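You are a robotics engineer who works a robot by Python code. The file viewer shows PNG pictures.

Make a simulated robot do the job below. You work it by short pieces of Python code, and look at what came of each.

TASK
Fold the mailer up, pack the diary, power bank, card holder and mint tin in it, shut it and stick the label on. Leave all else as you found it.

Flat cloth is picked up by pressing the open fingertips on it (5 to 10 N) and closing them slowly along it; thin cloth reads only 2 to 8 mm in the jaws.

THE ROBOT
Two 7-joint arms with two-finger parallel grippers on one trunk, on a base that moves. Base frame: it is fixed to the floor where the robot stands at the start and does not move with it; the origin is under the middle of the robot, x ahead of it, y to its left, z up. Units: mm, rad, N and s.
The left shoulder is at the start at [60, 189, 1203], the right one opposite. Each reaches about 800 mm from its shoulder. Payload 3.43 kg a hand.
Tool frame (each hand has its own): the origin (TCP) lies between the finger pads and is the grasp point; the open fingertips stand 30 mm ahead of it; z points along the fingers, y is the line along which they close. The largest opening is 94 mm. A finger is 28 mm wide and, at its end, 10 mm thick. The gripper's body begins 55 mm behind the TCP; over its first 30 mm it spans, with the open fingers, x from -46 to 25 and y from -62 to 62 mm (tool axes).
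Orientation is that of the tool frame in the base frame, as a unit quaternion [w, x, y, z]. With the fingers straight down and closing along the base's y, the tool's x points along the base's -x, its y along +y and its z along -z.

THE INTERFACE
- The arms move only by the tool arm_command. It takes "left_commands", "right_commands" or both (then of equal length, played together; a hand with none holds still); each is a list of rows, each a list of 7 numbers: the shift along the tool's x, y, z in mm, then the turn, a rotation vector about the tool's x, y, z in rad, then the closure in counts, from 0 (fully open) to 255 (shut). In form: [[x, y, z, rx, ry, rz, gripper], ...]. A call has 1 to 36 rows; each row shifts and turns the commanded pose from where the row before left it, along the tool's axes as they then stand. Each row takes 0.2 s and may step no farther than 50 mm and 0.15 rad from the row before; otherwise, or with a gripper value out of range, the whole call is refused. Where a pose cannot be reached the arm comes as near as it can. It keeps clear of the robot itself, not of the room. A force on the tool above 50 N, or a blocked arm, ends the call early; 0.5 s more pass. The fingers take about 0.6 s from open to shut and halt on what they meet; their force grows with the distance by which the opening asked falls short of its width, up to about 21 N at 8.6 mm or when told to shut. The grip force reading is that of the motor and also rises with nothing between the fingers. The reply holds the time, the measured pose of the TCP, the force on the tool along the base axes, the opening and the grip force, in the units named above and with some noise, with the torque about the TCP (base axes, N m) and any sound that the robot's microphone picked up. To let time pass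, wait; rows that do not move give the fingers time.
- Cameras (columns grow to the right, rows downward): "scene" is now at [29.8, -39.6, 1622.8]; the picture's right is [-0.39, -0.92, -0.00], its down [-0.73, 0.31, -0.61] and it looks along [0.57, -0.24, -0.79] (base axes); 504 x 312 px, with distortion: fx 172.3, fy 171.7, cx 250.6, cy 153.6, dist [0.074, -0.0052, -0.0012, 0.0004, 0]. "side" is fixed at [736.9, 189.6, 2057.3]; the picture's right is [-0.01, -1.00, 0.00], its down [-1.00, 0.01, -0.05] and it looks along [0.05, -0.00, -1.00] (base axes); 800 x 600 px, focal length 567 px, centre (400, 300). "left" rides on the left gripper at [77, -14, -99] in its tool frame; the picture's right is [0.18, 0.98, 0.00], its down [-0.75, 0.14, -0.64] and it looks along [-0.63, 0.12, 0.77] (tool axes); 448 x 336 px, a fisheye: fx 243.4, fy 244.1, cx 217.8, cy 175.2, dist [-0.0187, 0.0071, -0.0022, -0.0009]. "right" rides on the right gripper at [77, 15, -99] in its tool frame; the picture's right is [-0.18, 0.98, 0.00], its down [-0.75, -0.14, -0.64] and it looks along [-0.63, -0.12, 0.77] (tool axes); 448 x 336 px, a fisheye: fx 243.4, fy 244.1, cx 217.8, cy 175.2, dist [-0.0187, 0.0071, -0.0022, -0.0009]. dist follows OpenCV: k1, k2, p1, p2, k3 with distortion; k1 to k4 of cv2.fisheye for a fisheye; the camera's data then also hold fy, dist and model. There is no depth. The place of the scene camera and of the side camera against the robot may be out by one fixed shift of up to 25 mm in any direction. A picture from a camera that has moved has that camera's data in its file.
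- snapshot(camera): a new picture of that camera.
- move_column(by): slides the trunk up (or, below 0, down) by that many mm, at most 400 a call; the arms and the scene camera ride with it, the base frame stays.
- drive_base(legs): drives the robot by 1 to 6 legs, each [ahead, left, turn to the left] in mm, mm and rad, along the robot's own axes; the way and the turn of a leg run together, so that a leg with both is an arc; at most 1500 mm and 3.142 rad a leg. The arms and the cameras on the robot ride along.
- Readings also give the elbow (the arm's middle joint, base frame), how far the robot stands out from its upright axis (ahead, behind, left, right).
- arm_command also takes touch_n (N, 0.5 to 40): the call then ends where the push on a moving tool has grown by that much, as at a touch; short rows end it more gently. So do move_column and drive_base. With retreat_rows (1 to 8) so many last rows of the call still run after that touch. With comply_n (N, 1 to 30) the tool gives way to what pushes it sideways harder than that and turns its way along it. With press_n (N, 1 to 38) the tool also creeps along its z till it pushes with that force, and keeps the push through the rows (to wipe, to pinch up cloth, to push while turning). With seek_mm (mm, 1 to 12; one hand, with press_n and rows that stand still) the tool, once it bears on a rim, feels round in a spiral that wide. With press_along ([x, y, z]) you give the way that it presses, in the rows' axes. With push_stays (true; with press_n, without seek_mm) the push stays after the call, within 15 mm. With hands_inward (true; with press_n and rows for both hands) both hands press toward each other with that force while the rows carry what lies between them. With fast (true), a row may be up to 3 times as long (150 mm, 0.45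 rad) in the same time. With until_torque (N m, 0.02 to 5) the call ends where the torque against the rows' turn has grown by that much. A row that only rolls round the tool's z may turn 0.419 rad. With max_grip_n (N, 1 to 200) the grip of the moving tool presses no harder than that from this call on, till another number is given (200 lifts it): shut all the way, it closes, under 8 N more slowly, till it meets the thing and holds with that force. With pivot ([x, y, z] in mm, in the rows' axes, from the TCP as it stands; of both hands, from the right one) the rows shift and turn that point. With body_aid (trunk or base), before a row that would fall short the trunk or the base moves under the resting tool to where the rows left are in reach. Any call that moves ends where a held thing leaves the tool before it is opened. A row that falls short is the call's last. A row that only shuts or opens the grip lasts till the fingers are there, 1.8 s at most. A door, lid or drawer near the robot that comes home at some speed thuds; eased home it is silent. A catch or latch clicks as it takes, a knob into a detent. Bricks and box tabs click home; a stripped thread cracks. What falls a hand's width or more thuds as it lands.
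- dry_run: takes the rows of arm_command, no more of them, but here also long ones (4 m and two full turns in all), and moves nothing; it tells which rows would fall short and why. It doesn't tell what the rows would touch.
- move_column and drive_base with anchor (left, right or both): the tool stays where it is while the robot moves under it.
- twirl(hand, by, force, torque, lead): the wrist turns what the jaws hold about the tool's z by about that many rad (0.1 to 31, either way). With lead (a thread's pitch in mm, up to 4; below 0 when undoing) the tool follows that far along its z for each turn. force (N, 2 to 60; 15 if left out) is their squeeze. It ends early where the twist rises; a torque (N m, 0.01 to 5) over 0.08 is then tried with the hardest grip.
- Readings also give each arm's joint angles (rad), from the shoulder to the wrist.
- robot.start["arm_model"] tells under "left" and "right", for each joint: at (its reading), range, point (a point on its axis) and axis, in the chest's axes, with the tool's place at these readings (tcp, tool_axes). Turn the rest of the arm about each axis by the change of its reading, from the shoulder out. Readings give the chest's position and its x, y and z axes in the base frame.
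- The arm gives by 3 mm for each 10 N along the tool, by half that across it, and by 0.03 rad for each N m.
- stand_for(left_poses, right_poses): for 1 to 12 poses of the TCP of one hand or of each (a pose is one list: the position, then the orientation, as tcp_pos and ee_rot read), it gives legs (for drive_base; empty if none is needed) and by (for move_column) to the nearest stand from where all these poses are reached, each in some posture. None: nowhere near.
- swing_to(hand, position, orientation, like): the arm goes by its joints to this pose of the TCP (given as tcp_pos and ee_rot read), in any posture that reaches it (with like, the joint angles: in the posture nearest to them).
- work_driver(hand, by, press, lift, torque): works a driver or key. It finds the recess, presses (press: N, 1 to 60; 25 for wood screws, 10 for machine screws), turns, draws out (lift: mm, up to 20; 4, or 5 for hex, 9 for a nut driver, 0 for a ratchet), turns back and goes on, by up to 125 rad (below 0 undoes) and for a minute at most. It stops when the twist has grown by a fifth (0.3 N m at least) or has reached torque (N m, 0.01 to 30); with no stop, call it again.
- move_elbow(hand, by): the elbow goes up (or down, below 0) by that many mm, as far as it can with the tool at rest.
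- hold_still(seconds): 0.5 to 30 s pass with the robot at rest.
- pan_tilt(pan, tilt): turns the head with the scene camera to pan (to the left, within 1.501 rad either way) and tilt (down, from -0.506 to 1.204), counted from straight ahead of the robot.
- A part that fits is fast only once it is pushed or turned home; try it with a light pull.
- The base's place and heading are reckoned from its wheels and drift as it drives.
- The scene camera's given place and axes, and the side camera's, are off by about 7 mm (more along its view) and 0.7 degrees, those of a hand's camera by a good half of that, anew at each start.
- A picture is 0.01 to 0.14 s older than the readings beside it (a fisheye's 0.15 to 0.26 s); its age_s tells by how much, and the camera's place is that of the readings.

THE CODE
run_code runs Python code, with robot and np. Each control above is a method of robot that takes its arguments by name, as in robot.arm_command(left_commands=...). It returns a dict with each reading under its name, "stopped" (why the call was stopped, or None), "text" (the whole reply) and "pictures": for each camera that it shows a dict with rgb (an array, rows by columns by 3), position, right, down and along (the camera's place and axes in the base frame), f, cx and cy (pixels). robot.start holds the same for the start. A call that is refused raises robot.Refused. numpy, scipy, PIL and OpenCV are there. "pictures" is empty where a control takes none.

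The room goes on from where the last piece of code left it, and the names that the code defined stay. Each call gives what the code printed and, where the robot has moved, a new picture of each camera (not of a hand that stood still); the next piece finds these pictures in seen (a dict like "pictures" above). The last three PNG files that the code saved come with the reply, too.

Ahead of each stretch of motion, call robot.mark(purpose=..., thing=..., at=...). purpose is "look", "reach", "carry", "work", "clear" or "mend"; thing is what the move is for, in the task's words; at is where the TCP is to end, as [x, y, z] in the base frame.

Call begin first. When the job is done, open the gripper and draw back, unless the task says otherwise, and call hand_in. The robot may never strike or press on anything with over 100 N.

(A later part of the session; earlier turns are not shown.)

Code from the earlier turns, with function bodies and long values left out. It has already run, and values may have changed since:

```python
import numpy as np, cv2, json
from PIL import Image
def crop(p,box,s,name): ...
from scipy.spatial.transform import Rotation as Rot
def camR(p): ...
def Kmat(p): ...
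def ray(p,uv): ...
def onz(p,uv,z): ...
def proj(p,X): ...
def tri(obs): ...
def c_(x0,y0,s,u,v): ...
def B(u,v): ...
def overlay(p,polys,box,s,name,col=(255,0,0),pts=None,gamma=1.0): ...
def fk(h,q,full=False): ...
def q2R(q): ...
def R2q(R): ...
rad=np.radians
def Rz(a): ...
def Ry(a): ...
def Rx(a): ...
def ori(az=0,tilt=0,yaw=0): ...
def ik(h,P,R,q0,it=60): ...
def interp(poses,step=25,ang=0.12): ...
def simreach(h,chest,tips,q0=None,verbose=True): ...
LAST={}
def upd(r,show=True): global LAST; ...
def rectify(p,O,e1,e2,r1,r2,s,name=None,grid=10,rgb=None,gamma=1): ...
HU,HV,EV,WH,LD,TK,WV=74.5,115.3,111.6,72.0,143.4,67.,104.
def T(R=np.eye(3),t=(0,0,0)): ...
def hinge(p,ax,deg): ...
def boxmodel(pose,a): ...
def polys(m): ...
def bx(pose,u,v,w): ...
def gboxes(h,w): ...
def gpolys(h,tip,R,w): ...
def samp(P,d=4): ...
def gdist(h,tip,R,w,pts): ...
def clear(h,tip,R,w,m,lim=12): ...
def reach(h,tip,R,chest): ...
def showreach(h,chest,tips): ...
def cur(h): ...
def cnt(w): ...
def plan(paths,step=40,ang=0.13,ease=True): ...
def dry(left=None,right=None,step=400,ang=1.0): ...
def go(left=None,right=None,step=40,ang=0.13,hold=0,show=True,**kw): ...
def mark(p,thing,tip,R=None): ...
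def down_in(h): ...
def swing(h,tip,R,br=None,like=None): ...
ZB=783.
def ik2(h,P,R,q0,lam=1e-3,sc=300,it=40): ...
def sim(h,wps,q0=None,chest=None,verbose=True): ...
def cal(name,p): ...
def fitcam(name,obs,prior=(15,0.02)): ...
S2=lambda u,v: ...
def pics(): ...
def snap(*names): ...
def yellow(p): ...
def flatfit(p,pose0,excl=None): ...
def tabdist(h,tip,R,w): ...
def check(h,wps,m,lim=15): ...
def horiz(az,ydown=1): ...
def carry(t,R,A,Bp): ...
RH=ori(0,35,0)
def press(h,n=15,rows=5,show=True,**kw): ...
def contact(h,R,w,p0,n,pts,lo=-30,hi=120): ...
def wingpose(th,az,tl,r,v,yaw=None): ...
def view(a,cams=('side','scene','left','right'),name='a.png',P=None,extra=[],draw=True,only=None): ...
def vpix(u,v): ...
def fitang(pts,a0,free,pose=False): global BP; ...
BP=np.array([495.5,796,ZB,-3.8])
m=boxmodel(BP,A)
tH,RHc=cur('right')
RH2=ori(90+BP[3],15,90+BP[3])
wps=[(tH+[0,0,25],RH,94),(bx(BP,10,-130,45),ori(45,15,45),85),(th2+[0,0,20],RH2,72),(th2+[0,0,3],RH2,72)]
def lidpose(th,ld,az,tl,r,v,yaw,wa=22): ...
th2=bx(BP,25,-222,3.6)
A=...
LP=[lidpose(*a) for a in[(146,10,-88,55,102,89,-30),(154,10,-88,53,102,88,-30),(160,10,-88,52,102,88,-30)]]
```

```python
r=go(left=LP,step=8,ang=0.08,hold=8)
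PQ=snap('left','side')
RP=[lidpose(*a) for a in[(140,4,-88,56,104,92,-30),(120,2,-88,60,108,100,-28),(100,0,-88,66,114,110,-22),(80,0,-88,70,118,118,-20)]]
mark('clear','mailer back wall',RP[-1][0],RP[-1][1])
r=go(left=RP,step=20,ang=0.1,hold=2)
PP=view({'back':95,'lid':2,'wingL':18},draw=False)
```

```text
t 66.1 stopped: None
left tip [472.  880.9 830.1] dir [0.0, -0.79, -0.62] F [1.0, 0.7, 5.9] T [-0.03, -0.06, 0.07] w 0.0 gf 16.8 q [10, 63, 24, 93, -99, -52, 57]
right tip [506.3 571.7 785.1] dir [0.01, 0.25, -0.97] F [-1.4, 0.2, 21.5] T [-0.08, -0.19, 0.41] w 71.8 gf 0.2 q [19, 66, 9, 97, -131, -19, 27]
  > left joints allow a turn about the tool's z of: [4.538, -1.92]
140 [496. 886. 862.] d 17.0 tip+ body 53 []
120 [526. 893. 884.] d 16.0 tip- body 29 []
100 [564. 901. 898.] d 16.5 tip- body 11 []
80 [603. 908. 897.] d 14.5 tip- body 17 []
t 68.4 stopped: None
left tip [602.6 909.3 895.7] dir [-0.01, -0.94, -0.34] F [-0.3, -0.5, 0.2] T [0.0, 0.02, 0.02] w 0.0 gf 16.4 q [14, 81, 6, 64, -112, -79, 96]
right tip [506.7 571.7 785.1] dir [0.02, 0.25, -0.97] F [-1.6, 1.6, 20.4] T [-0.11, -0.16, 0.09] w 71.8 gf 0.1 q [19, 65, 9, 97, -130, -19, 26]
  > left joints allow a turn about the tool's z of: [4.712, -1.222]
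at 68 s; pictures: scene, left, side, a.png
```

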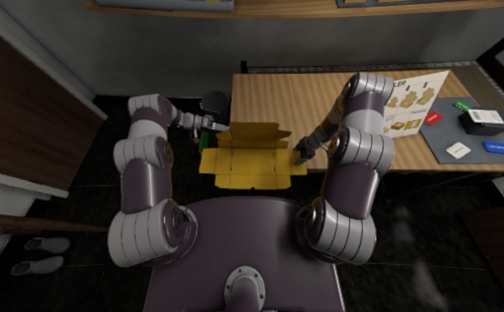

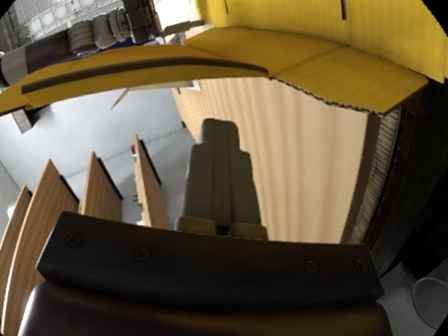

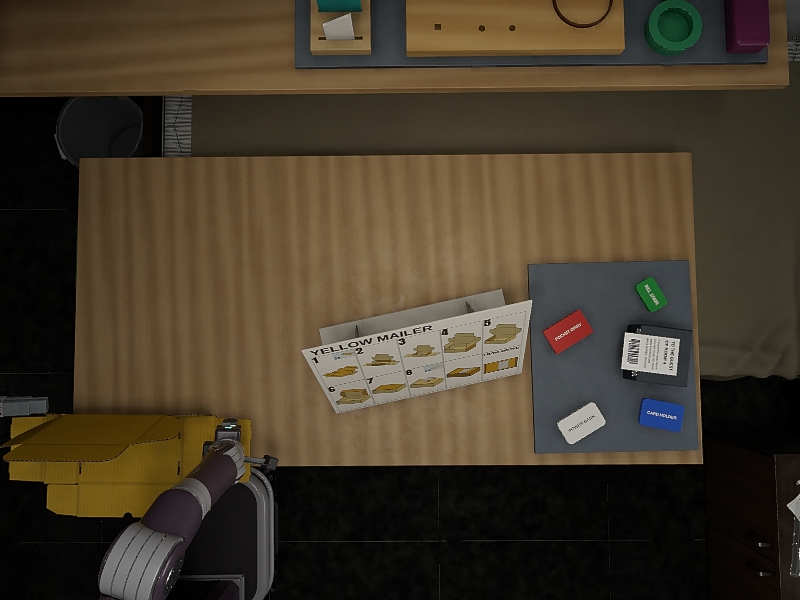

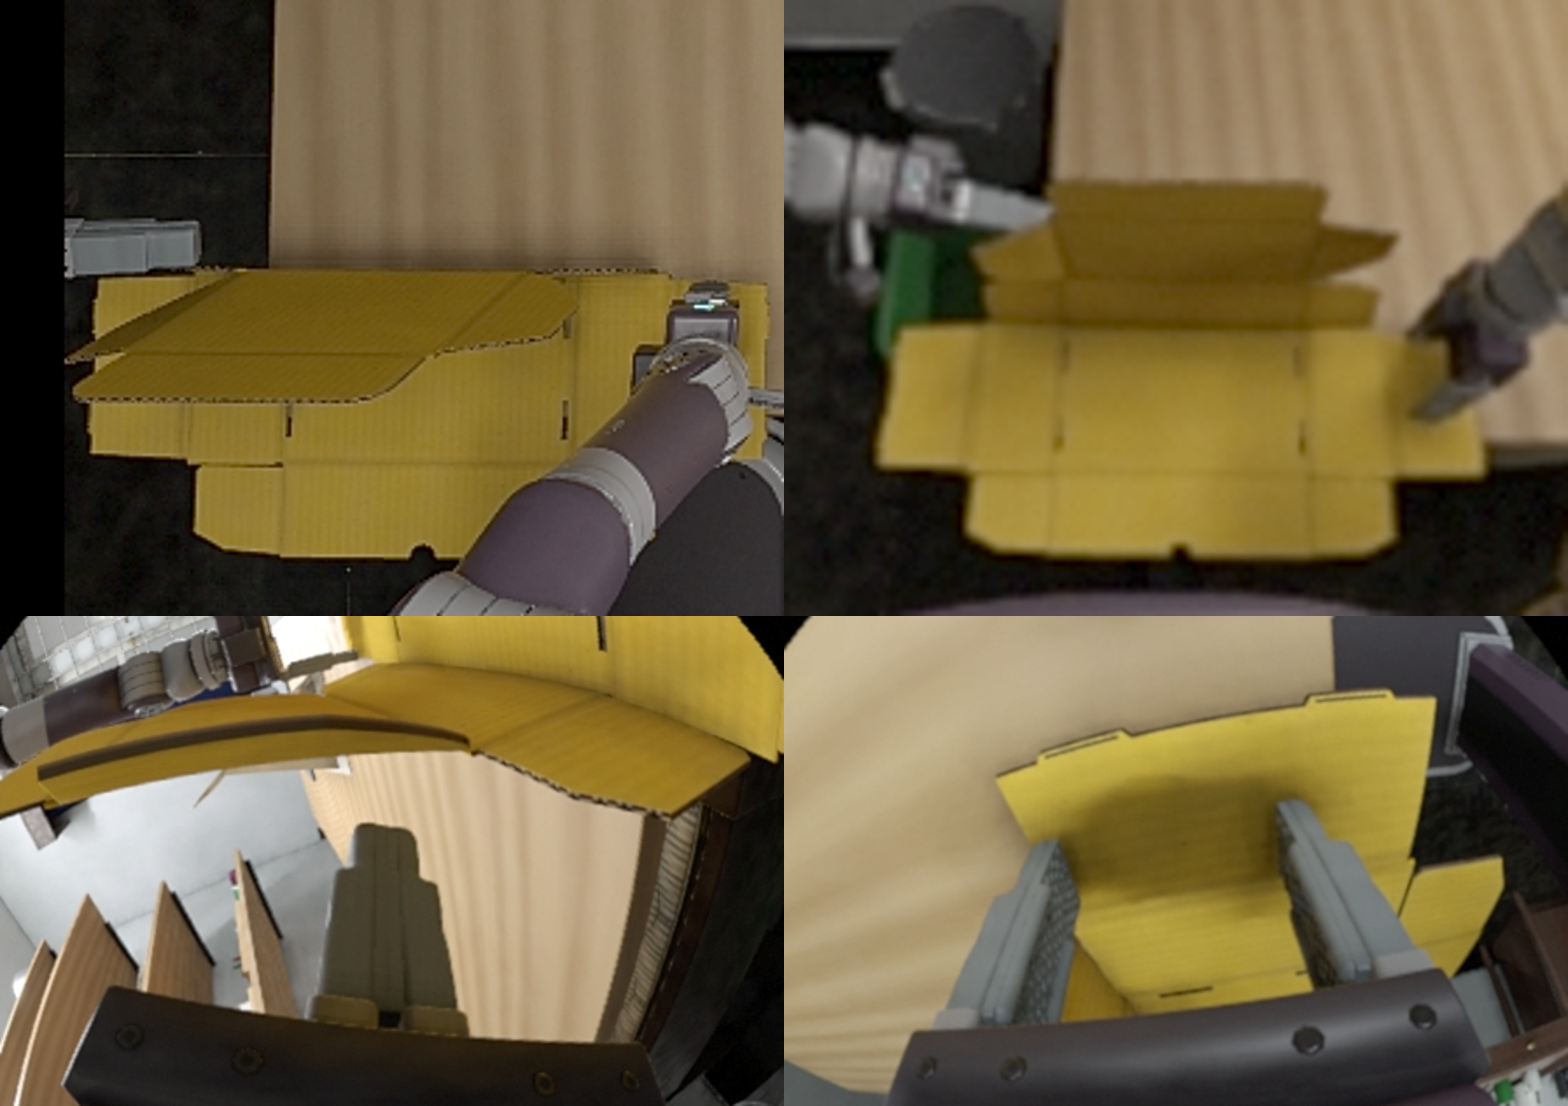

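```python
A=fitang([('inL',2,98,280),('inL',1,90,454),('inR',2,767,284),('earfL',2,194,532),('front',2,281,557),('slot-1L',1,289,436),('slot-1R',1,565,438),('lid',0,527,271),('lid',3,432,353),('wingR',5,560,336),('wingL',5,66,362),
('lid',1,470,752),('earbL',2,673,815),('earbL',3,578,795),('floor',2,610,695),('lid',2,45,808),('inR',1,1435,700),('inR',2,999,776),('earfR',2,1503,893),('earfR',1,1502,857),('wingR',5,1397,234),('wingL',5,972,252),('earbR',2,1378,293)],{'back':90,'lid':10,'wingL':18},['back','lid','wingL','wingR'],pose=True)
_=view(A,P=PP,cams=('side','left'))
crop(PQ['left'],(0,0,448,260),2,'b.png')
```

```text
{'back': 78.6, 'lid': 25.1, 'wingL': 20.7, 'wingR': 1.5} pose [484.1 792.3 783.   -1.2] res [ 1.7  1.3  0.5  1.3  0.4  1.2  1.3  1.5  4.7  6.7  1.7  4.   5.6  3.3  0.6  6.3  2.1  2.7 17.4 42.9  1.1  0.2  2. ]
at 68 s; pictures: a.png, b.png
```

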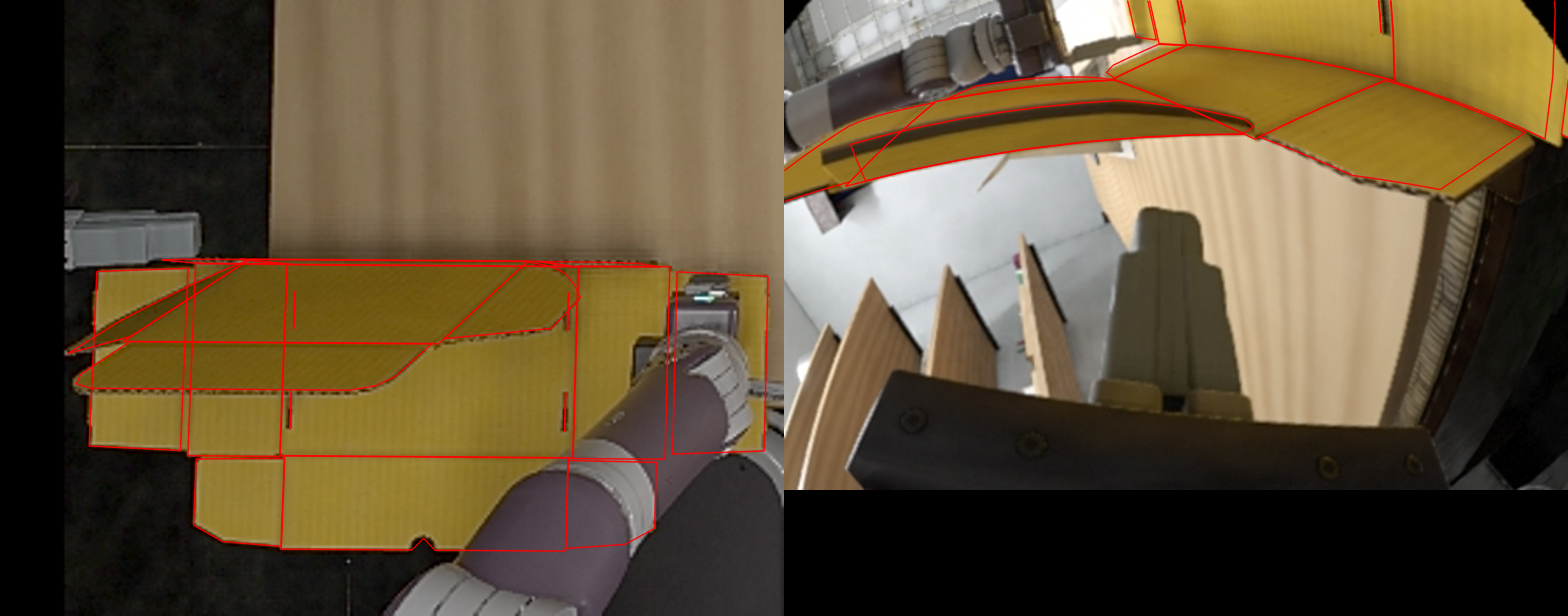

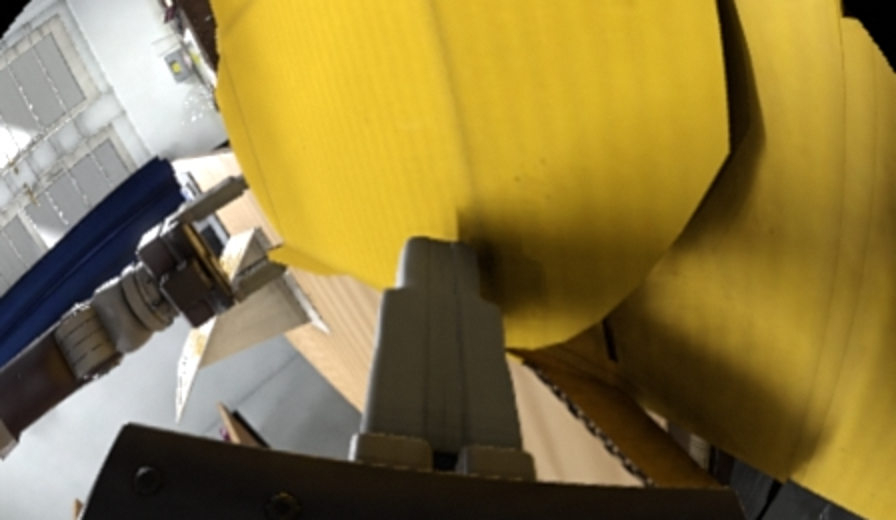

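```python
A={'back':78.6,'lid':25,'wingL':21,'wingR':1}
def frames(a,pose=None):
    pose=BP if pose is None else pose;m0=boxmodel([0,0,0,0],{});m1=boxmodel(pose,a);F={}
    for k in m0:
        if k.startswith('slot'): continue
        P,Q=m0[k],m1[k];p,q=P.mean(0),Q.mean(0);n0=np.cross(P[1]-P[0],P[2]-P[1]);n1=np.cross(Q[1]-Q[0],Q[2]-Q[1])
        Rr=Rot.align_vectors(np.r_[Q-q,[n1/np.linalg.norm(n1)*50]],np.r_[P-p,[n0/np.linalg.norm(n0)*50]])[0].as_matrix();F[k]=(Rr,q-Rr@p)
    return F,m1
def bori(az,tl,yaw): return ori(az+BP[3],tl,yaw+BP[3])
def pushpose(h,a,panel,uv,R,w=0,side=-1,gap=2,off=(0,0,0),lim=10,also=(),quiet=False):
    "tool pose whose gripper just touches the panel's outer (side=-1) or inner face; uv: aim point in the flat blank"
    F,mm=frames(a);Rr,t=F[panel];p0=Rr@[uv[0],uv[1],0]+t-R@np.array(off,float);n=side*Rr[:,2]
    pts=np.concatenate([samp(mm[k],2.5) for k in (panel,)+tuple(also)]);d=0
    while gdist(h,p0+d*n,R,w,pts)[0]<gap and d<150: d+=.5
    tp=p0+d*n;g=gdist(h,tp,R,w,pts);loc=Rr.T@(g[2]-t)
    if not quiet: print({k:round(v) for k,v in a.items() if v!=A.get(k,0)},np.round(Rz(BP[3]).T@(tp-BP[:3])),g[1],np.round(loc[:2]),[c for c in clear(h,tp,R,w,mm,lim) if not c.startswith(panel+'/')],tabdist(h,tp,R,w))
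    return (tp,R,w)
def hands(l,r,wl=94,wr=94):
    pts=np.concatenate([np.concatenate([np.linspace(P[i],P[i+1],6) for i in range(len(P)-1)]) for P in gpolys('right',r[0],r[1],wr)]);return gdist('left',l[0],l[1],wl,pts)[:2]
RH=bori(0,10,0);th=bx(BP,30,-48,2.4);m=boxmodel(BP,A)
t0,Rc=cur('right')
Hw=[(t0+[0,0,25],Rc,72,25),(bx(BP,5,-150,45),bori(40,14,45),82),(bx(BP,22,-55,25),RH,94),(th+[0,0,4],RH,94,10)]
check('right',Hw,m);q=sim('right',Hw)
print(clear('right',th,RH,94,{k:v for k,v in m.items() if k!='floor'},25))
EP=[pushpose('left',dict(A,earbL=e),'earbL',(HU+hh,EV+s),bori(az,tl,yw)) for e,s,hh,az,tl,yw in[(0,45,24,-82,55,-40),(25,48,22,-82,54,-40),(50,50,19,-78,52,-40),(75,50,16,-70,48,-35),(100,50,15,-62,44,-30),(125,50,15,-58,42,-25),(145,50,16,-55,42,-25),(158,50,18,-55,42,-25)]]
print([hands(e,(th,RH),0) for e in EP[-3:]])
tl,Rl=cur('left');pre=[(bx(BP,125,165,85),bori(-82,60,-35),0),(EP[0][0]+[14,5,3],EP[0][1],0)]
check('left',pre,m);q=sim('left',pre+EP)
```

```text
clear: [(6.0, 'table/tip+', [513, 744, 789]), (6.0, 'wingR/body', [490, 661, 824]), (4.0, 'floor/tip-', [513, 744, 789]), (11.0, 'outR/tip-', [513, 744, 789]), (14.0, 'tuck/wrist', [513, 744, 789])]
   [507, 572, 810] [19, 62, 8, 100, -133, -20, 30] miss 0 margin 31 minj6 19
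   [486, 642, 828] [5, 32, 51, 93, -60, -11, 12] miss 0 margin 34 minj6 11
   [505, 737, 808] [-18, 28, 69, 67, -24, 8, 42] miss 0 margin 26 minj6 0
   [513, 744, 789] [-18, 33, 68, 62, -23, 8, 43] miss 0 margin 27 minj6 8
['lid/body2 17', 'tuck/wrist 14', 'wingR/body2 18', 'outR/tip- 10']
{} [108. 157.  18.] fin- [111. 181.] [] table/tip- 31
{'earbL': 25} [ 74. 162.  23.] tip- [ 91. 167.] ['outL/tip+ 9'] table/tip- 39
{'earbL': 50} [ 49. 153.  25.] tip- [ 86. 173.] [] table/tip- 33
{'earbL': 75} [ 33. 137.  25.] tip- [103. 158.] [] table/tip+ 22
{'earbL': 100} [ 27. 117.  25.] tip- [102. 162.] [] table/tip+ 15
{'earbL': 125} [30. 94. 24.] tip- [102. 165.] [] table/tip+ 15
{'earbL': 145} [40. 77. 23.] tip- [102. 163.] ['wingL/body 1'] table/tip+ 14
{'earbL': 158} [47. 70. 24.] tip+ [100. 152.] ['wingL/body -6'] table/tip+ 15
[(68.9753184464253, 'tip-'), (52.566817415452064, 'tip-'), (47.34677352084113, 'tip-')]
  clear: [(36.0, 'table/tip-', [610, 952, 804]), (14.0, 'earbL/fin-', [610, 952, 817])]
   [613, 955, 868] [18, 78, 8, 67, -114, -68, 76] miss 0 margin 32 minj6 68
   [610, 952, 804] [16, 86, 8, 60, -115, -63, 71] miss 0 margin 34 minj6 63
   [596, 947, 801] [16, 84, 10, 63, -113, -61, 68] miss 0 margin 35 minj6 61
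   [561, 953, 806] [18, 77, 15, 72, -111, -58, 60] miss 0 margin 38 minj6 58
   [536, 945, 808] [18, 70, 21, 81, -103, -53, 48] miss 0 margin 43 minj6 53
   [521, 928, 808] [14, 63, 29, 89, -85, -48, 35] miss 0 margin 49 minj6 48
   [513, 908, 808] [8, 56, 35, 93, -67, -46, 26] miss 0 margin 54 minj6 46
   [516, 886, 807] [2, 54, 37, 94, -56, -45, 26] miss 0 margin 53 minj6 45
   [526, 869, 806] [-2, 54, 38, 93, -50, -45, 24] miss 0 margin 53 minj6 45
   [533, 862, 807] [-4, 55, 37, 92, -49, -44, 26] miss 0 margin 55 minj6 44
at 68 s; pictures: none, as the robot has not moved
```

```python
th=bx(BP,30,-45,2.4)
Hw=[(t0+[0,0,25],Rc,72,25),(bx(BP,0,-150,42),bori(40,14,45),82),(bx(BP,22,-52,25),RH,94),(th+[0,0,5],RH,94,12),(th+[0,0,0.5],RH,94,4)]
EP=[pushpose('left',dict(A,earbL=e),'earbL',(HU+hh,EV+s),bori(az,tl,yw)) for e,s,hh,az,tl,yw in[(0,45,25,-82,55,-40),(25,46,25,-82,54,-40),(50,47,21,-78,52,-40),(75,49,17,-70,50,-33),(100,50,15,-62,48,-25),(125,50,15,-53,48,-15),(145,52,16,-45,49,-5),(158,54,18,-42,49,0)]]
mark('reach','mailer: hold the floor panel down',th,RH)
tl,Rl=cur('left')
r=go(right=Hw,left=[(tl,Rl,0),(bx(BP,125,150,98),bori(-84,63,-30),0),(bx(BP,125,165,55),bori(-82,57,-38),0),(EP[0][0]+[12,4,3],EP[0][1],0),(EP[0][0]+[10,4,2],EP[0][1],0)],show=False)
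r=press('right',20,rows=6)
mark('work','mailer: fold the back left ear in',EP[-1][0],EP[-1][1])
r=go(left=EP[:5],step=9,ang=0.08,hold=1)
PP=view(dict(A,earbL=100),only=('earbL','floor','back','lid'))
```

```text
{} [108. 157.  19.] fin- [114. 181.] [] table/tip- 31
{'earbL': 25} [ 75. 160.  25.] tip- [ 93. 164.] [] table/tip- 39
{'earbL': 50} [ 51. 151.  26.] tip- [ 88. 170.] [] table/tip- 32
{'earbL': 75} [ 34. 135.  25.] tip- [105. 157.] [] table/tip+ 21
{'earbL': 100} [ 27. 115.  25.] tip- [104. 160.] [] table/tip+ 14
{'earbL': 125} [31. 93. 24.] tip- [104. 163.] [] table/tip+ 13
{'earbL': 145} [40. 75. 23.] tip- [104. 166.] [] table/tip+ 12
{'earbL': 158} [48. 66. 24.] tip- [107. 168.] [] table/tip+ 13
t 73.7 stopped: None
left tip [606.4 949.7 803.7] dir [0.1, -0.81, -0.58] F [-0.1, -0.2, -0.6] T [0.02, -0.01, 0.0] w 0.0 gf 16.7 q [16, 85, 9, 61, -115, -62, 70]
right tip [511.4 746.6 785.1] dir [0.16, -0.0, -0.99] F [-2.6, -4.6, 20.2] T [-0.1, 0.26, -0.02] w 94.1 gf 0.1 q [-19, 33, 70, 58, -19, 10, 39]
  > right joints allow a turn about the tool's z of: [2.443, -6.109]
t 77.1 stopped: None
left tip [511.3 907.  808.1] dir [0.34, -0.66, -0.67] F [0.7, 1.4, 1.1] T [-0.03, -0.01, -0.01] w 0.0 gf 16.8 q [10, 59, 35, 92, -69, -50, 30]
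right tip [511.5 746.7 785.1] dir [0.16, -0.0, -0.99] F [-2.8, -5.0, 18.3] T [-0.14, 0.22, 0.0] w 94.1 gf 0.0 q [-19, 33, 71, 58, -19, 10, 39]
  > left joints allow a turn about the tool's z of: [4.014, -2.443]
at 77 s; pictures: scene, right, left, side, a.png
```

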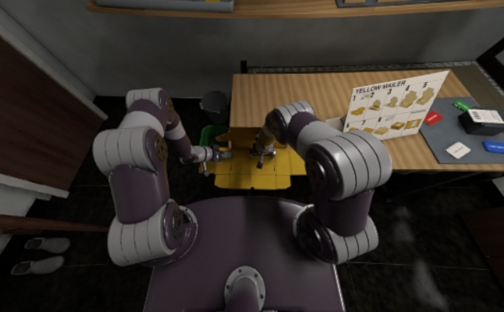

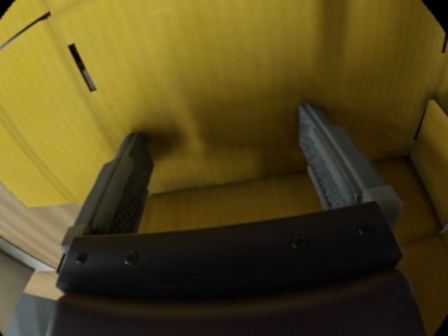

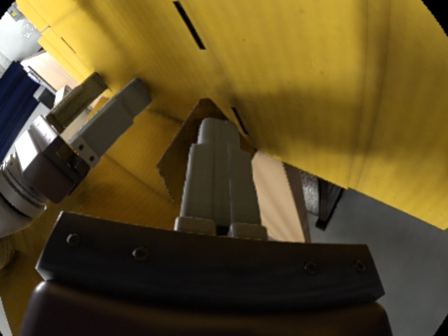

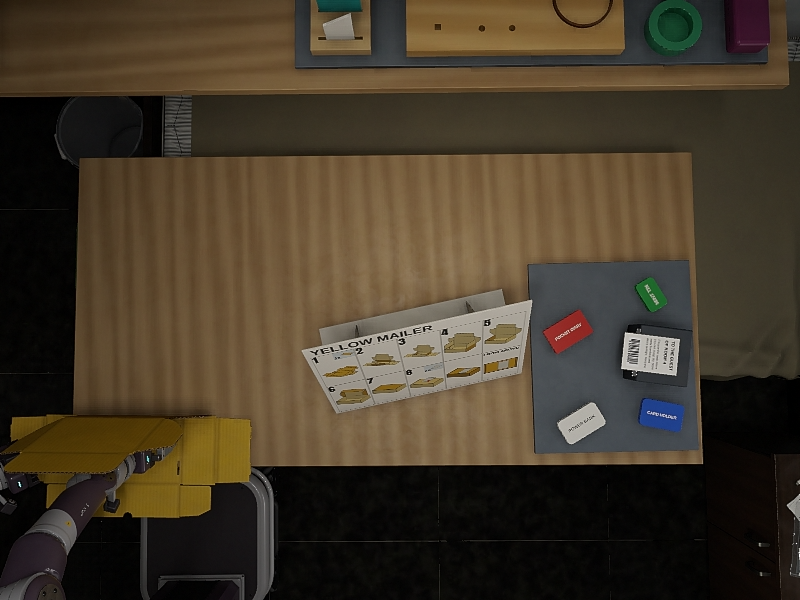

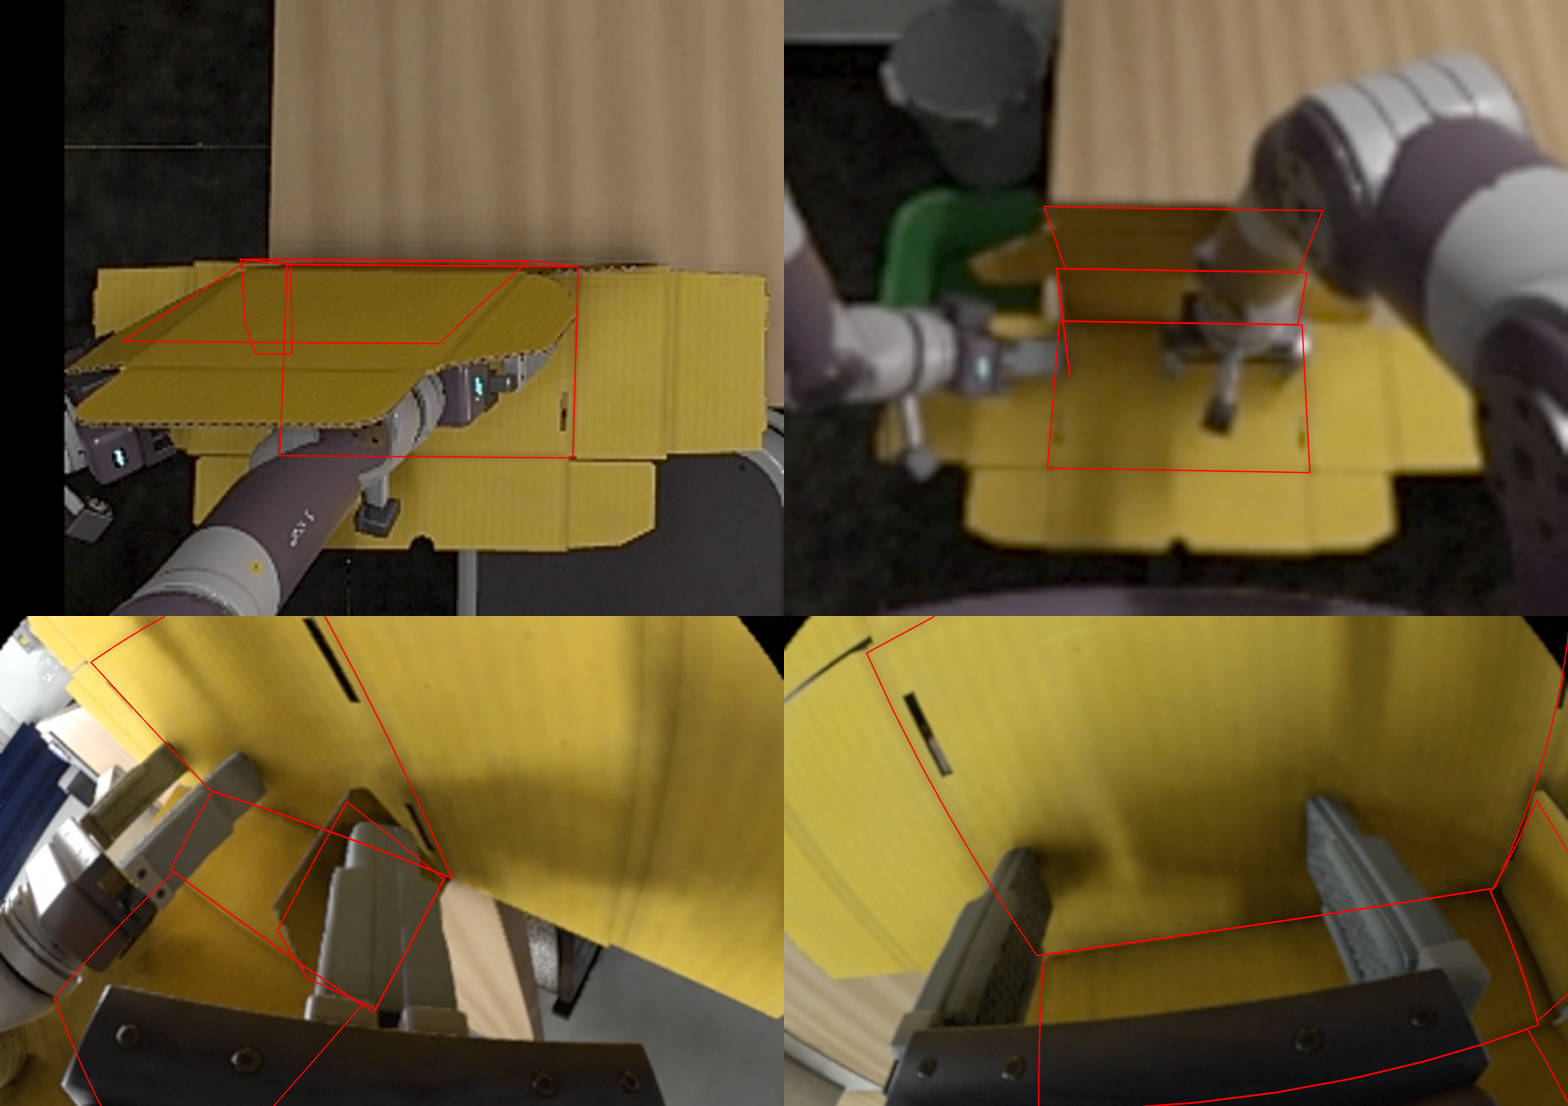

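```python
r=go(left=EP[5:],step=8,ang=0.08,hold=5)
PQ=snap('left','right')
mark('clear','mailer back left ear',bx(BP,10,165,40),EP[4][1])
r=go(left=[EP[6],EP[5],(EP[4][0]+[-5,3,2],EP[4][1],0),(bx(BP,5,165,40),EP[4][1],0)],step=20,hold=1)
PP=view(dict(A,earbL=85),only=('earbL','floor','back','lid'),cams=('scene','side','left','right'))
Image.fromarray(np.hstack([PQ['left']['rgb'],PQ['right']['rgb']])).resize((1344,504),Image.BICUBIC).save('b.png')
```

```text
t 80.4 stopped: None
left tip [534.4 856.9 806.3] dir [0.55, -0.52, -0.66] F [-0.7, -0.6, 0.4] T [-0.03, 0.0, -0.04] w 0.0 gf 16.7 q [-7, 57, 41, 93, -32, -58, 34]
right tip [511.5 746.7 785.2] dir [0.16, -0.0, -0.99] F [-2.9, -3.1, 19.4] T [-0.14, 0.23, 0.0] w 94.1 gf 0.0 q [-19, 33, 71, 58, -19, 10, 39]
  > left joints allow a turn about the tool's z of: [3.665, -2.443]
t 82.4 stopped: None
left tip [491.7 958.9 824.4] dir [0.34, -0.66, -0.67] F [0.3, 0.4, 0.1] T [0.01, 0.0, 0.01] w 0.0 gf 16.6 q [21, 56, 35, 96, -78, -49, 28]
right tip [511.6 746.8 785.2] dir [0.16, -0.0, -0.99] F [-1.7, -4.7, 18.6] T [-0.14, 0.25, -0.05] w 94.1 gf 0.0 q [-19, 33, 71, 58, -19, 10, 39]
  > left joints allow a turn about the tool's z of: [4.014, -2.618]
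at 82 s; pictures: scene, left, side, a.png, b.png
```

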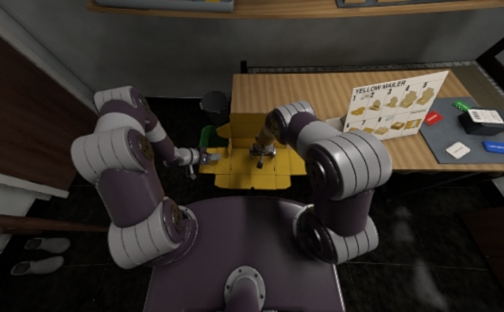

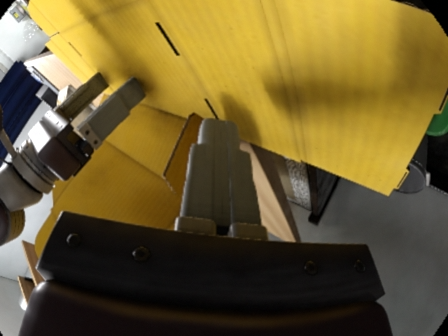

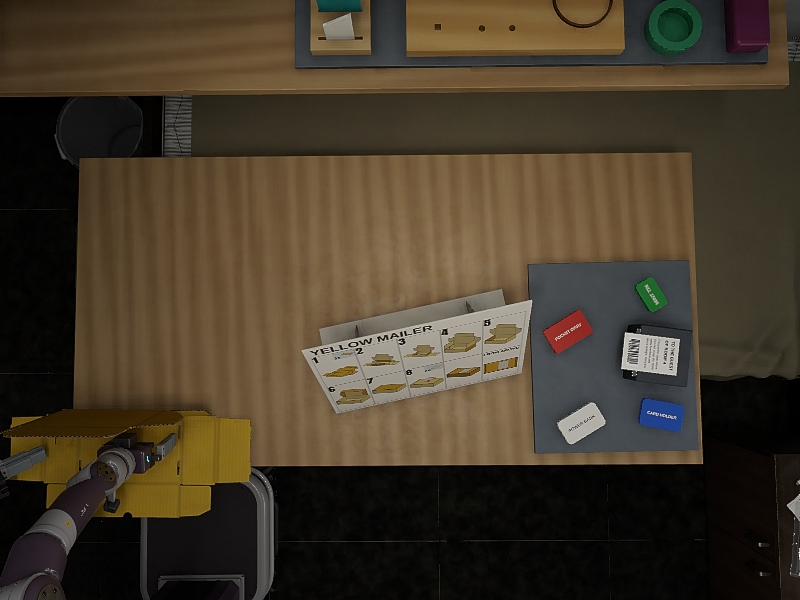

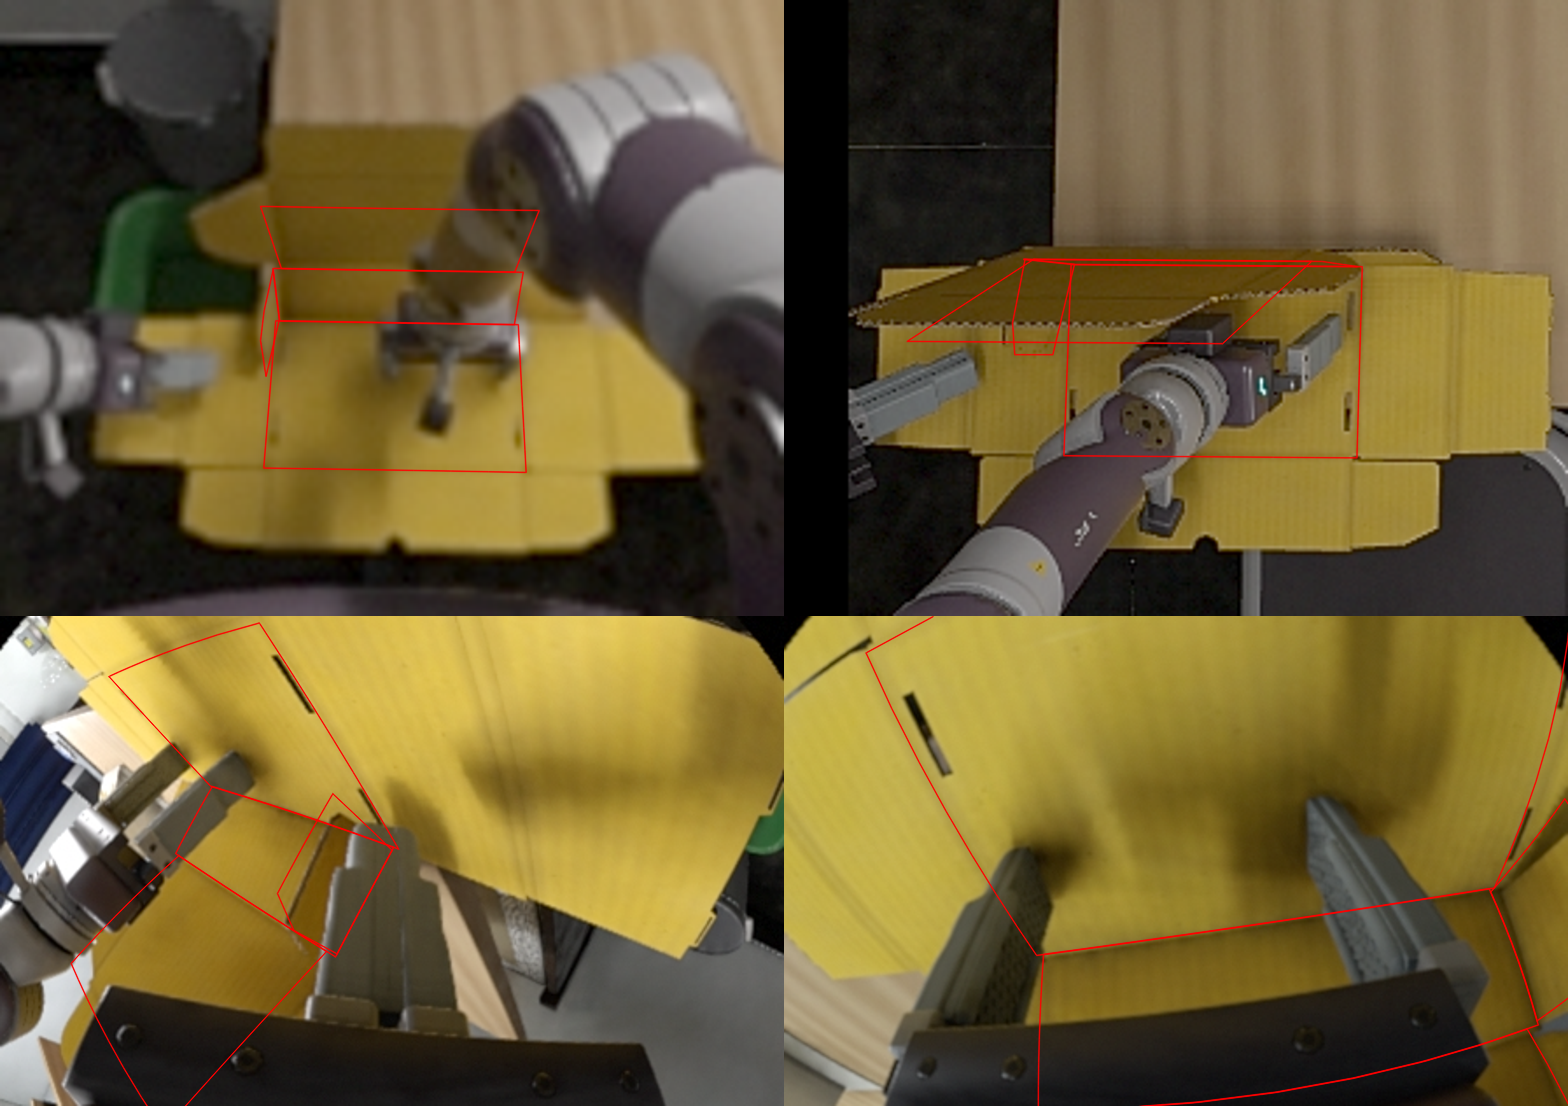

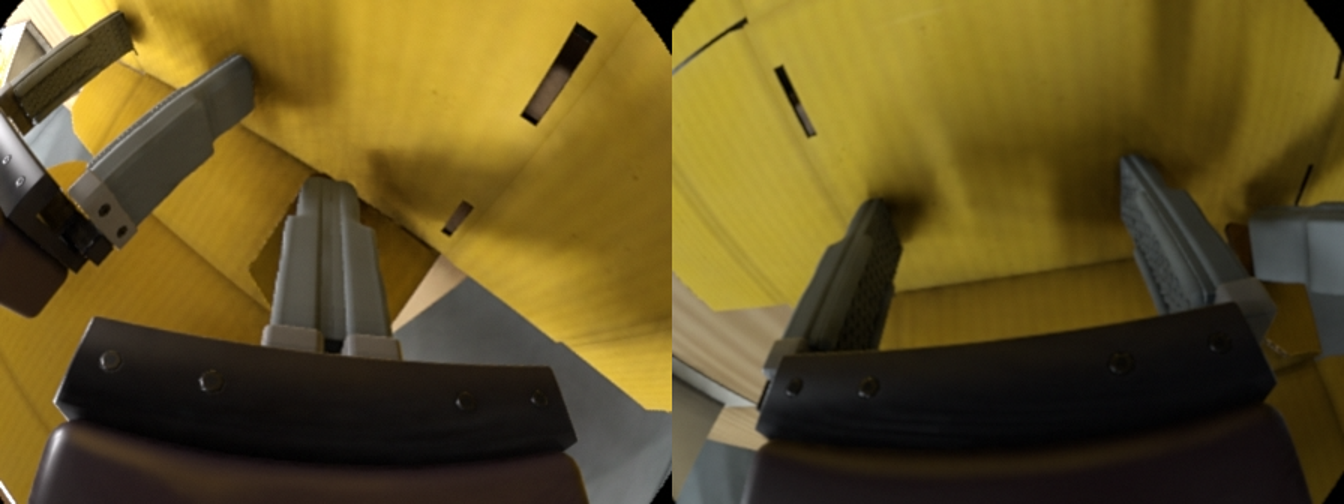

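```python
A=fitang([('lid',0,1313,248),('lid',1,1027,248),('lid',3,1222,298),('wingR',5,1335,288),('wingL',5,850,314),('earbR',2,1412,252),('earbL',1,333,817),('earbL',2,280,925),('earbL',3,303,952),('wingL',5,192,212),('earbL',2,1004,341),('lid',2,268,181)],{'back':72,'lid':22,'wingL':20,'earbL':80},['back','lid','wingL','wingR','earbL'])
_=view(A,P=PP,cams=('side','left'),only=('earb','back','lid','wing','tuck'))
```

```text
{'back': 70.5, 'lid': 25.2, 'wingL': 18.9, 'wingR': 0.2, 'earbL': 81.4} pose [484.1 792.3 783.   -1.2] res [0.7 8.2 0.9 0.8 0.5 9.2 1.5 3.3 2.2 1.7 1.  3.4]
at 82 s; pictures: a.png
```

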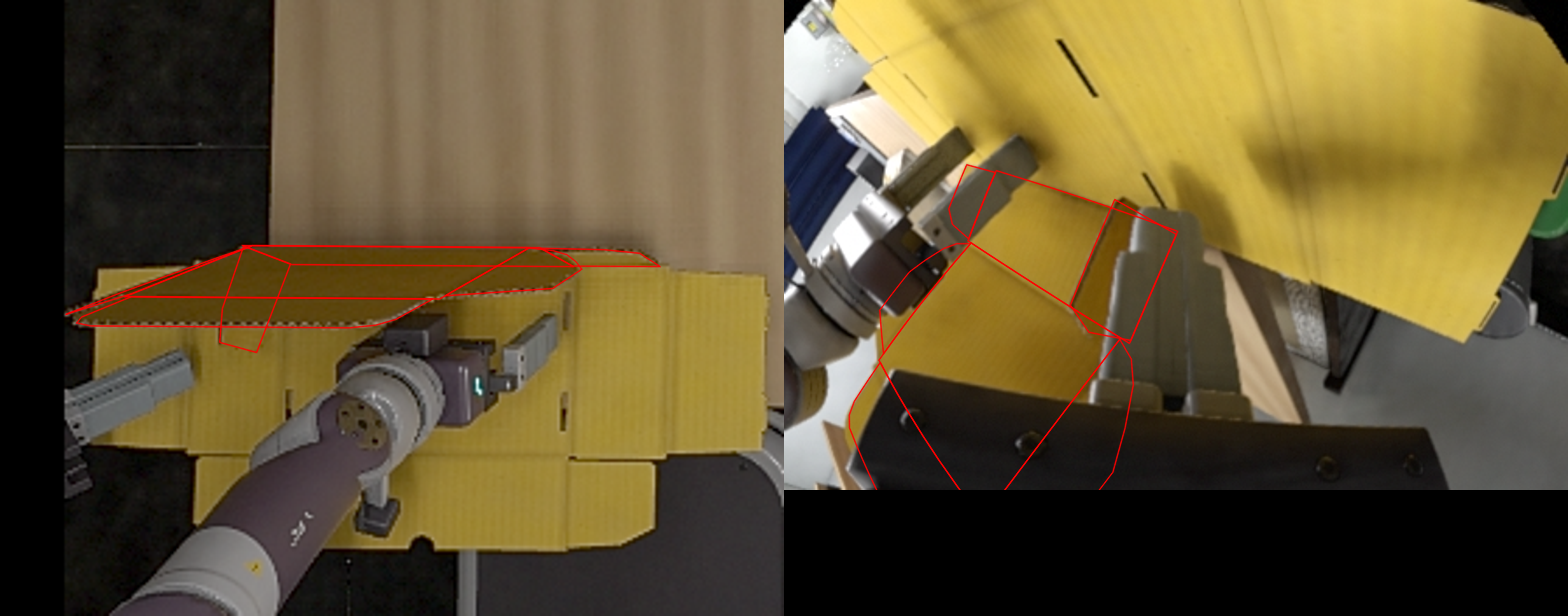

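```python
m=boxmodel(BP,A);tH,RHc=cur('right')
def fposes(az0):
    return [pushpose('left',dict(A,front=e),'front',(-HU-s,v),bori(az,tl,yw),also=('earfL',)) for e,s,v,az,tl,yw in[(0,48,62,az0,48,-10),(20,50,62,az0,48,-10),(40,52,62,az0,47,-10),(65,54,62,az0,45,-10),(90,54,62,az0,42,-10),(115,54,62,az0,38,-10),(140,54,62,az0,34,-10),(160,54,62,az0,30,-10),(174,54,62,az0,28,-10)]]
FP=fposes(-38)
print([hands(e,(tH,RHc),0) for e in FP[3:]])
tl,Rl=cur('left');pre=[(bx(BP,-90,150,45),bori(-50,48,-20),0),(bx(BP,-165,100,25),FP[0][1],0),(FP[0][0]+[-38,14,-4],FP[0][1],0)]
check('left',pre,m);q=sim('left',pre+FP)
for dx in(0,-70,-110):
    print(dx);showreach('left',np.array(LAST['chest position'])+[dx,0,0],[('pre',)+pre[2][:2],('f0',)+FP[0][:2]])
rows,_=plan({'left':pre+FP},45,.14);print(len(rows['left']),robot.dry_run(left_commands=rows['left'])['text'])
```

```text
{} [-122.   62. -101.] body [-147.   70.] ['earfL/body 4'] table/body 85
{'front': 20} [-132.   62.  -12.] fin- [-147.   63.] [] table/tip+ 79
{'front': 40} [-127.   62.   18.] fin+ [-147.   90.] [] table/tip+ 79
{'front': 65} [-113.   62.   42.] tip+ [-127.   71.] [] table/tip+ 77
{'front': 90} [-90.  62.  54.] tip+ [-134.   71.] [] table/tip+ 71
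{'front': 115} [-63.  62.  54.] tip+ [-138.   71.] [] table/tip+ 57
{'front': 140} [-39.  62.  41.] tip+ [-142.   70.] [] table/tip+ 35
{'front': 160} [-26.  62.  25.] tip+ [-116.   73.] [] table/tip+ 18
{'front': 174} [-22.  62.  15.] tip+ [-118.   73.] ['floor/tip+ 7'] table/tip+ 9
[(75.81276088346476, 'body'), (63.839830748981974, 'body'), (55.99114403258245, 'body'), (37.68371850356827, 'body'), (27.695210249684543, 'body'), (19.010115383313977, 'body')]
  clear: [(49.0, 'table/tip-', [465, 955, 825]), (4.0, 'front/tip+', [322, 890, 779]), (10.0, 'earfL/tip+', [322, 890, 779])]
   [397, 944, 828] [25, 48, 55, 106, -56, -60, -3] miss 0 margin 40 minj6 49
   [321, 896, 808] [-6, 57, 72, 102, -24, -94, 2] miss 0 margin 21 minj6 62
   [325, 871, 678] [-31, 85, 64, 72, -6, -89, 22] miss 0 margin 21 minj6 89
   [363, 857, 682] [-26, 81, 61, 74, -10, -83, 20] miss 0 margin 27 minj6 83
   [354, 857, 771] [-29, 61, 67, 94, -8, -89, 21] miss 0 margin 26 minj6 84
   [358, 857, 801] [-28, 54, 66, 101, -8, -88, 21] miss 0 margin 26 minj6 88
   [373, 857, 825] [-25, 46, 63, 108, -10, -82, 19] miss 0 margin 29 minj6 82
   [395, 856, 837] [-22, 42, 58, 112, -12, -73, 19] miss 0 margin 34 minj6 73
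   [422, 856, 837] [-21, 40, 52, 112, -13, -61, 19] miss 0 margin 35 minj6 61
   [447, 855, 824] [-20, 42, 47, 108, -14, -51, 20] miss 0 margin 36 minj6 51
   [459, 855, 808] [-20, 45, 44, 104, -14, -43, 21] miss 0 margin 40 minj6 43
   [464, 855, 798] [-20, 47, 43, 102, -14, -39, 22] miss 0 margin 44 minj6 39
0
pre       in -14 [-31, 68, 109, 23, 173, 68, -155] | out  18 [-31, 98, 39, 92, -6, -97, 22]
f0        in -10 [-26, 64, 105, 27, 169, 64, -156] | out  23 [-26, 98, 29, 97, -10, -92, 19]
-70
pre       in  -6 [-14, 65, 101, 28, 158, 60, -158] | out  31 [-14, 94, 33, 92, -19, -84, 12]
f0        in  -1 [-15, 64, 95, 30, 159, 56, -156] | out  36 [-15, 93, 27, 93, -18, -79, 15]
-110
pre       in  -1 [-11, 65, 94, 29, 154, 56, -157] | out  39 [-11, 90, 33, 87, -22, -76, 13]
f0        in   5 [-12, 65, 90, 28, 154, 50, -153] | out  45 [-12, 87, 33, 83, -21, -70, 17]
19 left hand would fall short: row 5, 6 (row 5: the arm would meet the robot's body; short by 28.0 mm and 0.052 rad; another posture of the arm reaches the last pose; with body_aid the robot looks for a place from which the rows are in reach)
at 82 s; pictures: scene, side
```

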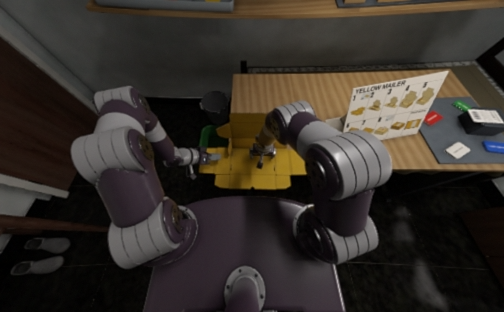

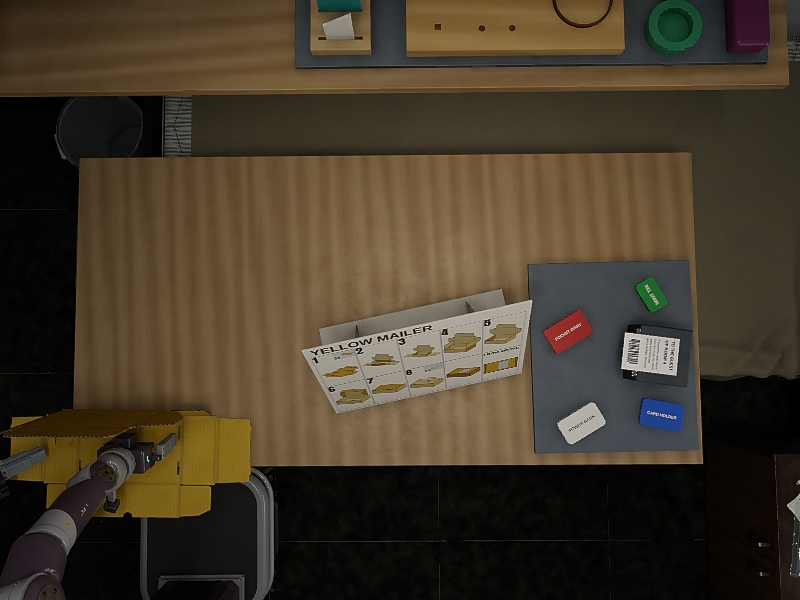

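```python
FP=[pushpose('left',dict(A,front=e),'front',(-HU-s,v),bori(az,tl,yw),also=('earfL',)) for e,s,v,az,tl,yw in[(0,60,58,-52,55,0),(20,58,60,-50,54,0),(40,55,62,-47,52,0),(65,54,66,-45,48,-3),(90,54,70,-45,44,-6),(115,54,72,-45,40,-10),(140,54,74,-48,36,-10),(160,54,76,-50,34,-10),(174,54,76,-50,34,-10)]]
print([round(hands(e,(tH,RHc),0)[0]) for e in FP[3:]])
pre=[(bx(BP,-80,140,45),bori(-55,52,-10),0),(bx(BP,-165,85,22),FP[0][1],0),(FP[0][0]+[-30,12,4],FP[0][1],0)]
check('left',pre,m);q=sim('left',pre+FP[:2])
def dryq(**paths):
    rows,_=plan({h:[w[:3] for w in v] for h,v in paths.items()},45,.14);print(len(next(iter(rows.values()))),robot.dry_run(**{h+'_commands':v[:36] for h,v in rows.items()})['text'])
dryq(left=pre+FP)
```

```text
{} [-134.   58. -102.] body [-146.   87.] ['earfL/body 8'] table/body 97
{'front': 20} [-139.   60.   -8.] fin- [-147.   68.] ['earfL/body 8'] table/tip+ 87
{'front': 40} [-130.   62.   19.] tip- [-147.   68.] [] table/tip+ 81
{'front': 65} [-112.   66.   42.] tip- [-136.   59.] [] table/tip+ 75
{'front': 90} [-91.  70.  54.] tip+ [-131.   80.] [] table/tip+ 70
{'front': 115} [-64.  72.  55.] tip+ [-138.   80.] [] table/tip+ 57
{'front': 140} [-39.  74.  42.] tip+ [-142.   82.] [] table/tip+ 35
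{'front': 160} [-26.  76.  26.] tip+ [-117.   87.] [] table/tip+ 18
{'front': 174} [-22.  76.  16.] tip+ [-117.   87.] ['floor/tip+ 7'] table/tip+ 9
[85, 82, 66, 57, 52, 48]
  clear: [(46.0, 'table/tip+', [449, 946, 826]), (6.0, 'front/tip+', [321, 877, 778])]
   [407, 934, 828] [25, 53, 49, 105, -63, -60, 14] miss 0 margin 42 minj6 50
   [321, 881, 805] [20, 65, 62, 101, -53, -78, 5] miss 0 margin 33 minj6 62
   [321, 865, 684] [8, 91, 55, 74, -47, -80, 17] miss 0 margin 33 minj6 78
   [351, 853, 680] [-2, 90, 53, 73, -40, -81, 24] miss 0 margin 34 minj6 81
   [346, 855, 775] [-5, 69, 60, 94, -36, -88, 20] miss 0 margin 27 minj6 81
19 left hand would fall short: row 14 (row 14: the arm would meet the robot's body; short by 10.0 mm and 0.035 rad; another posture of the arm reaches the last pose; with body_aid the robot looks for a place from which the rows are in reach)
at 82 s; pictures: scene, side
```

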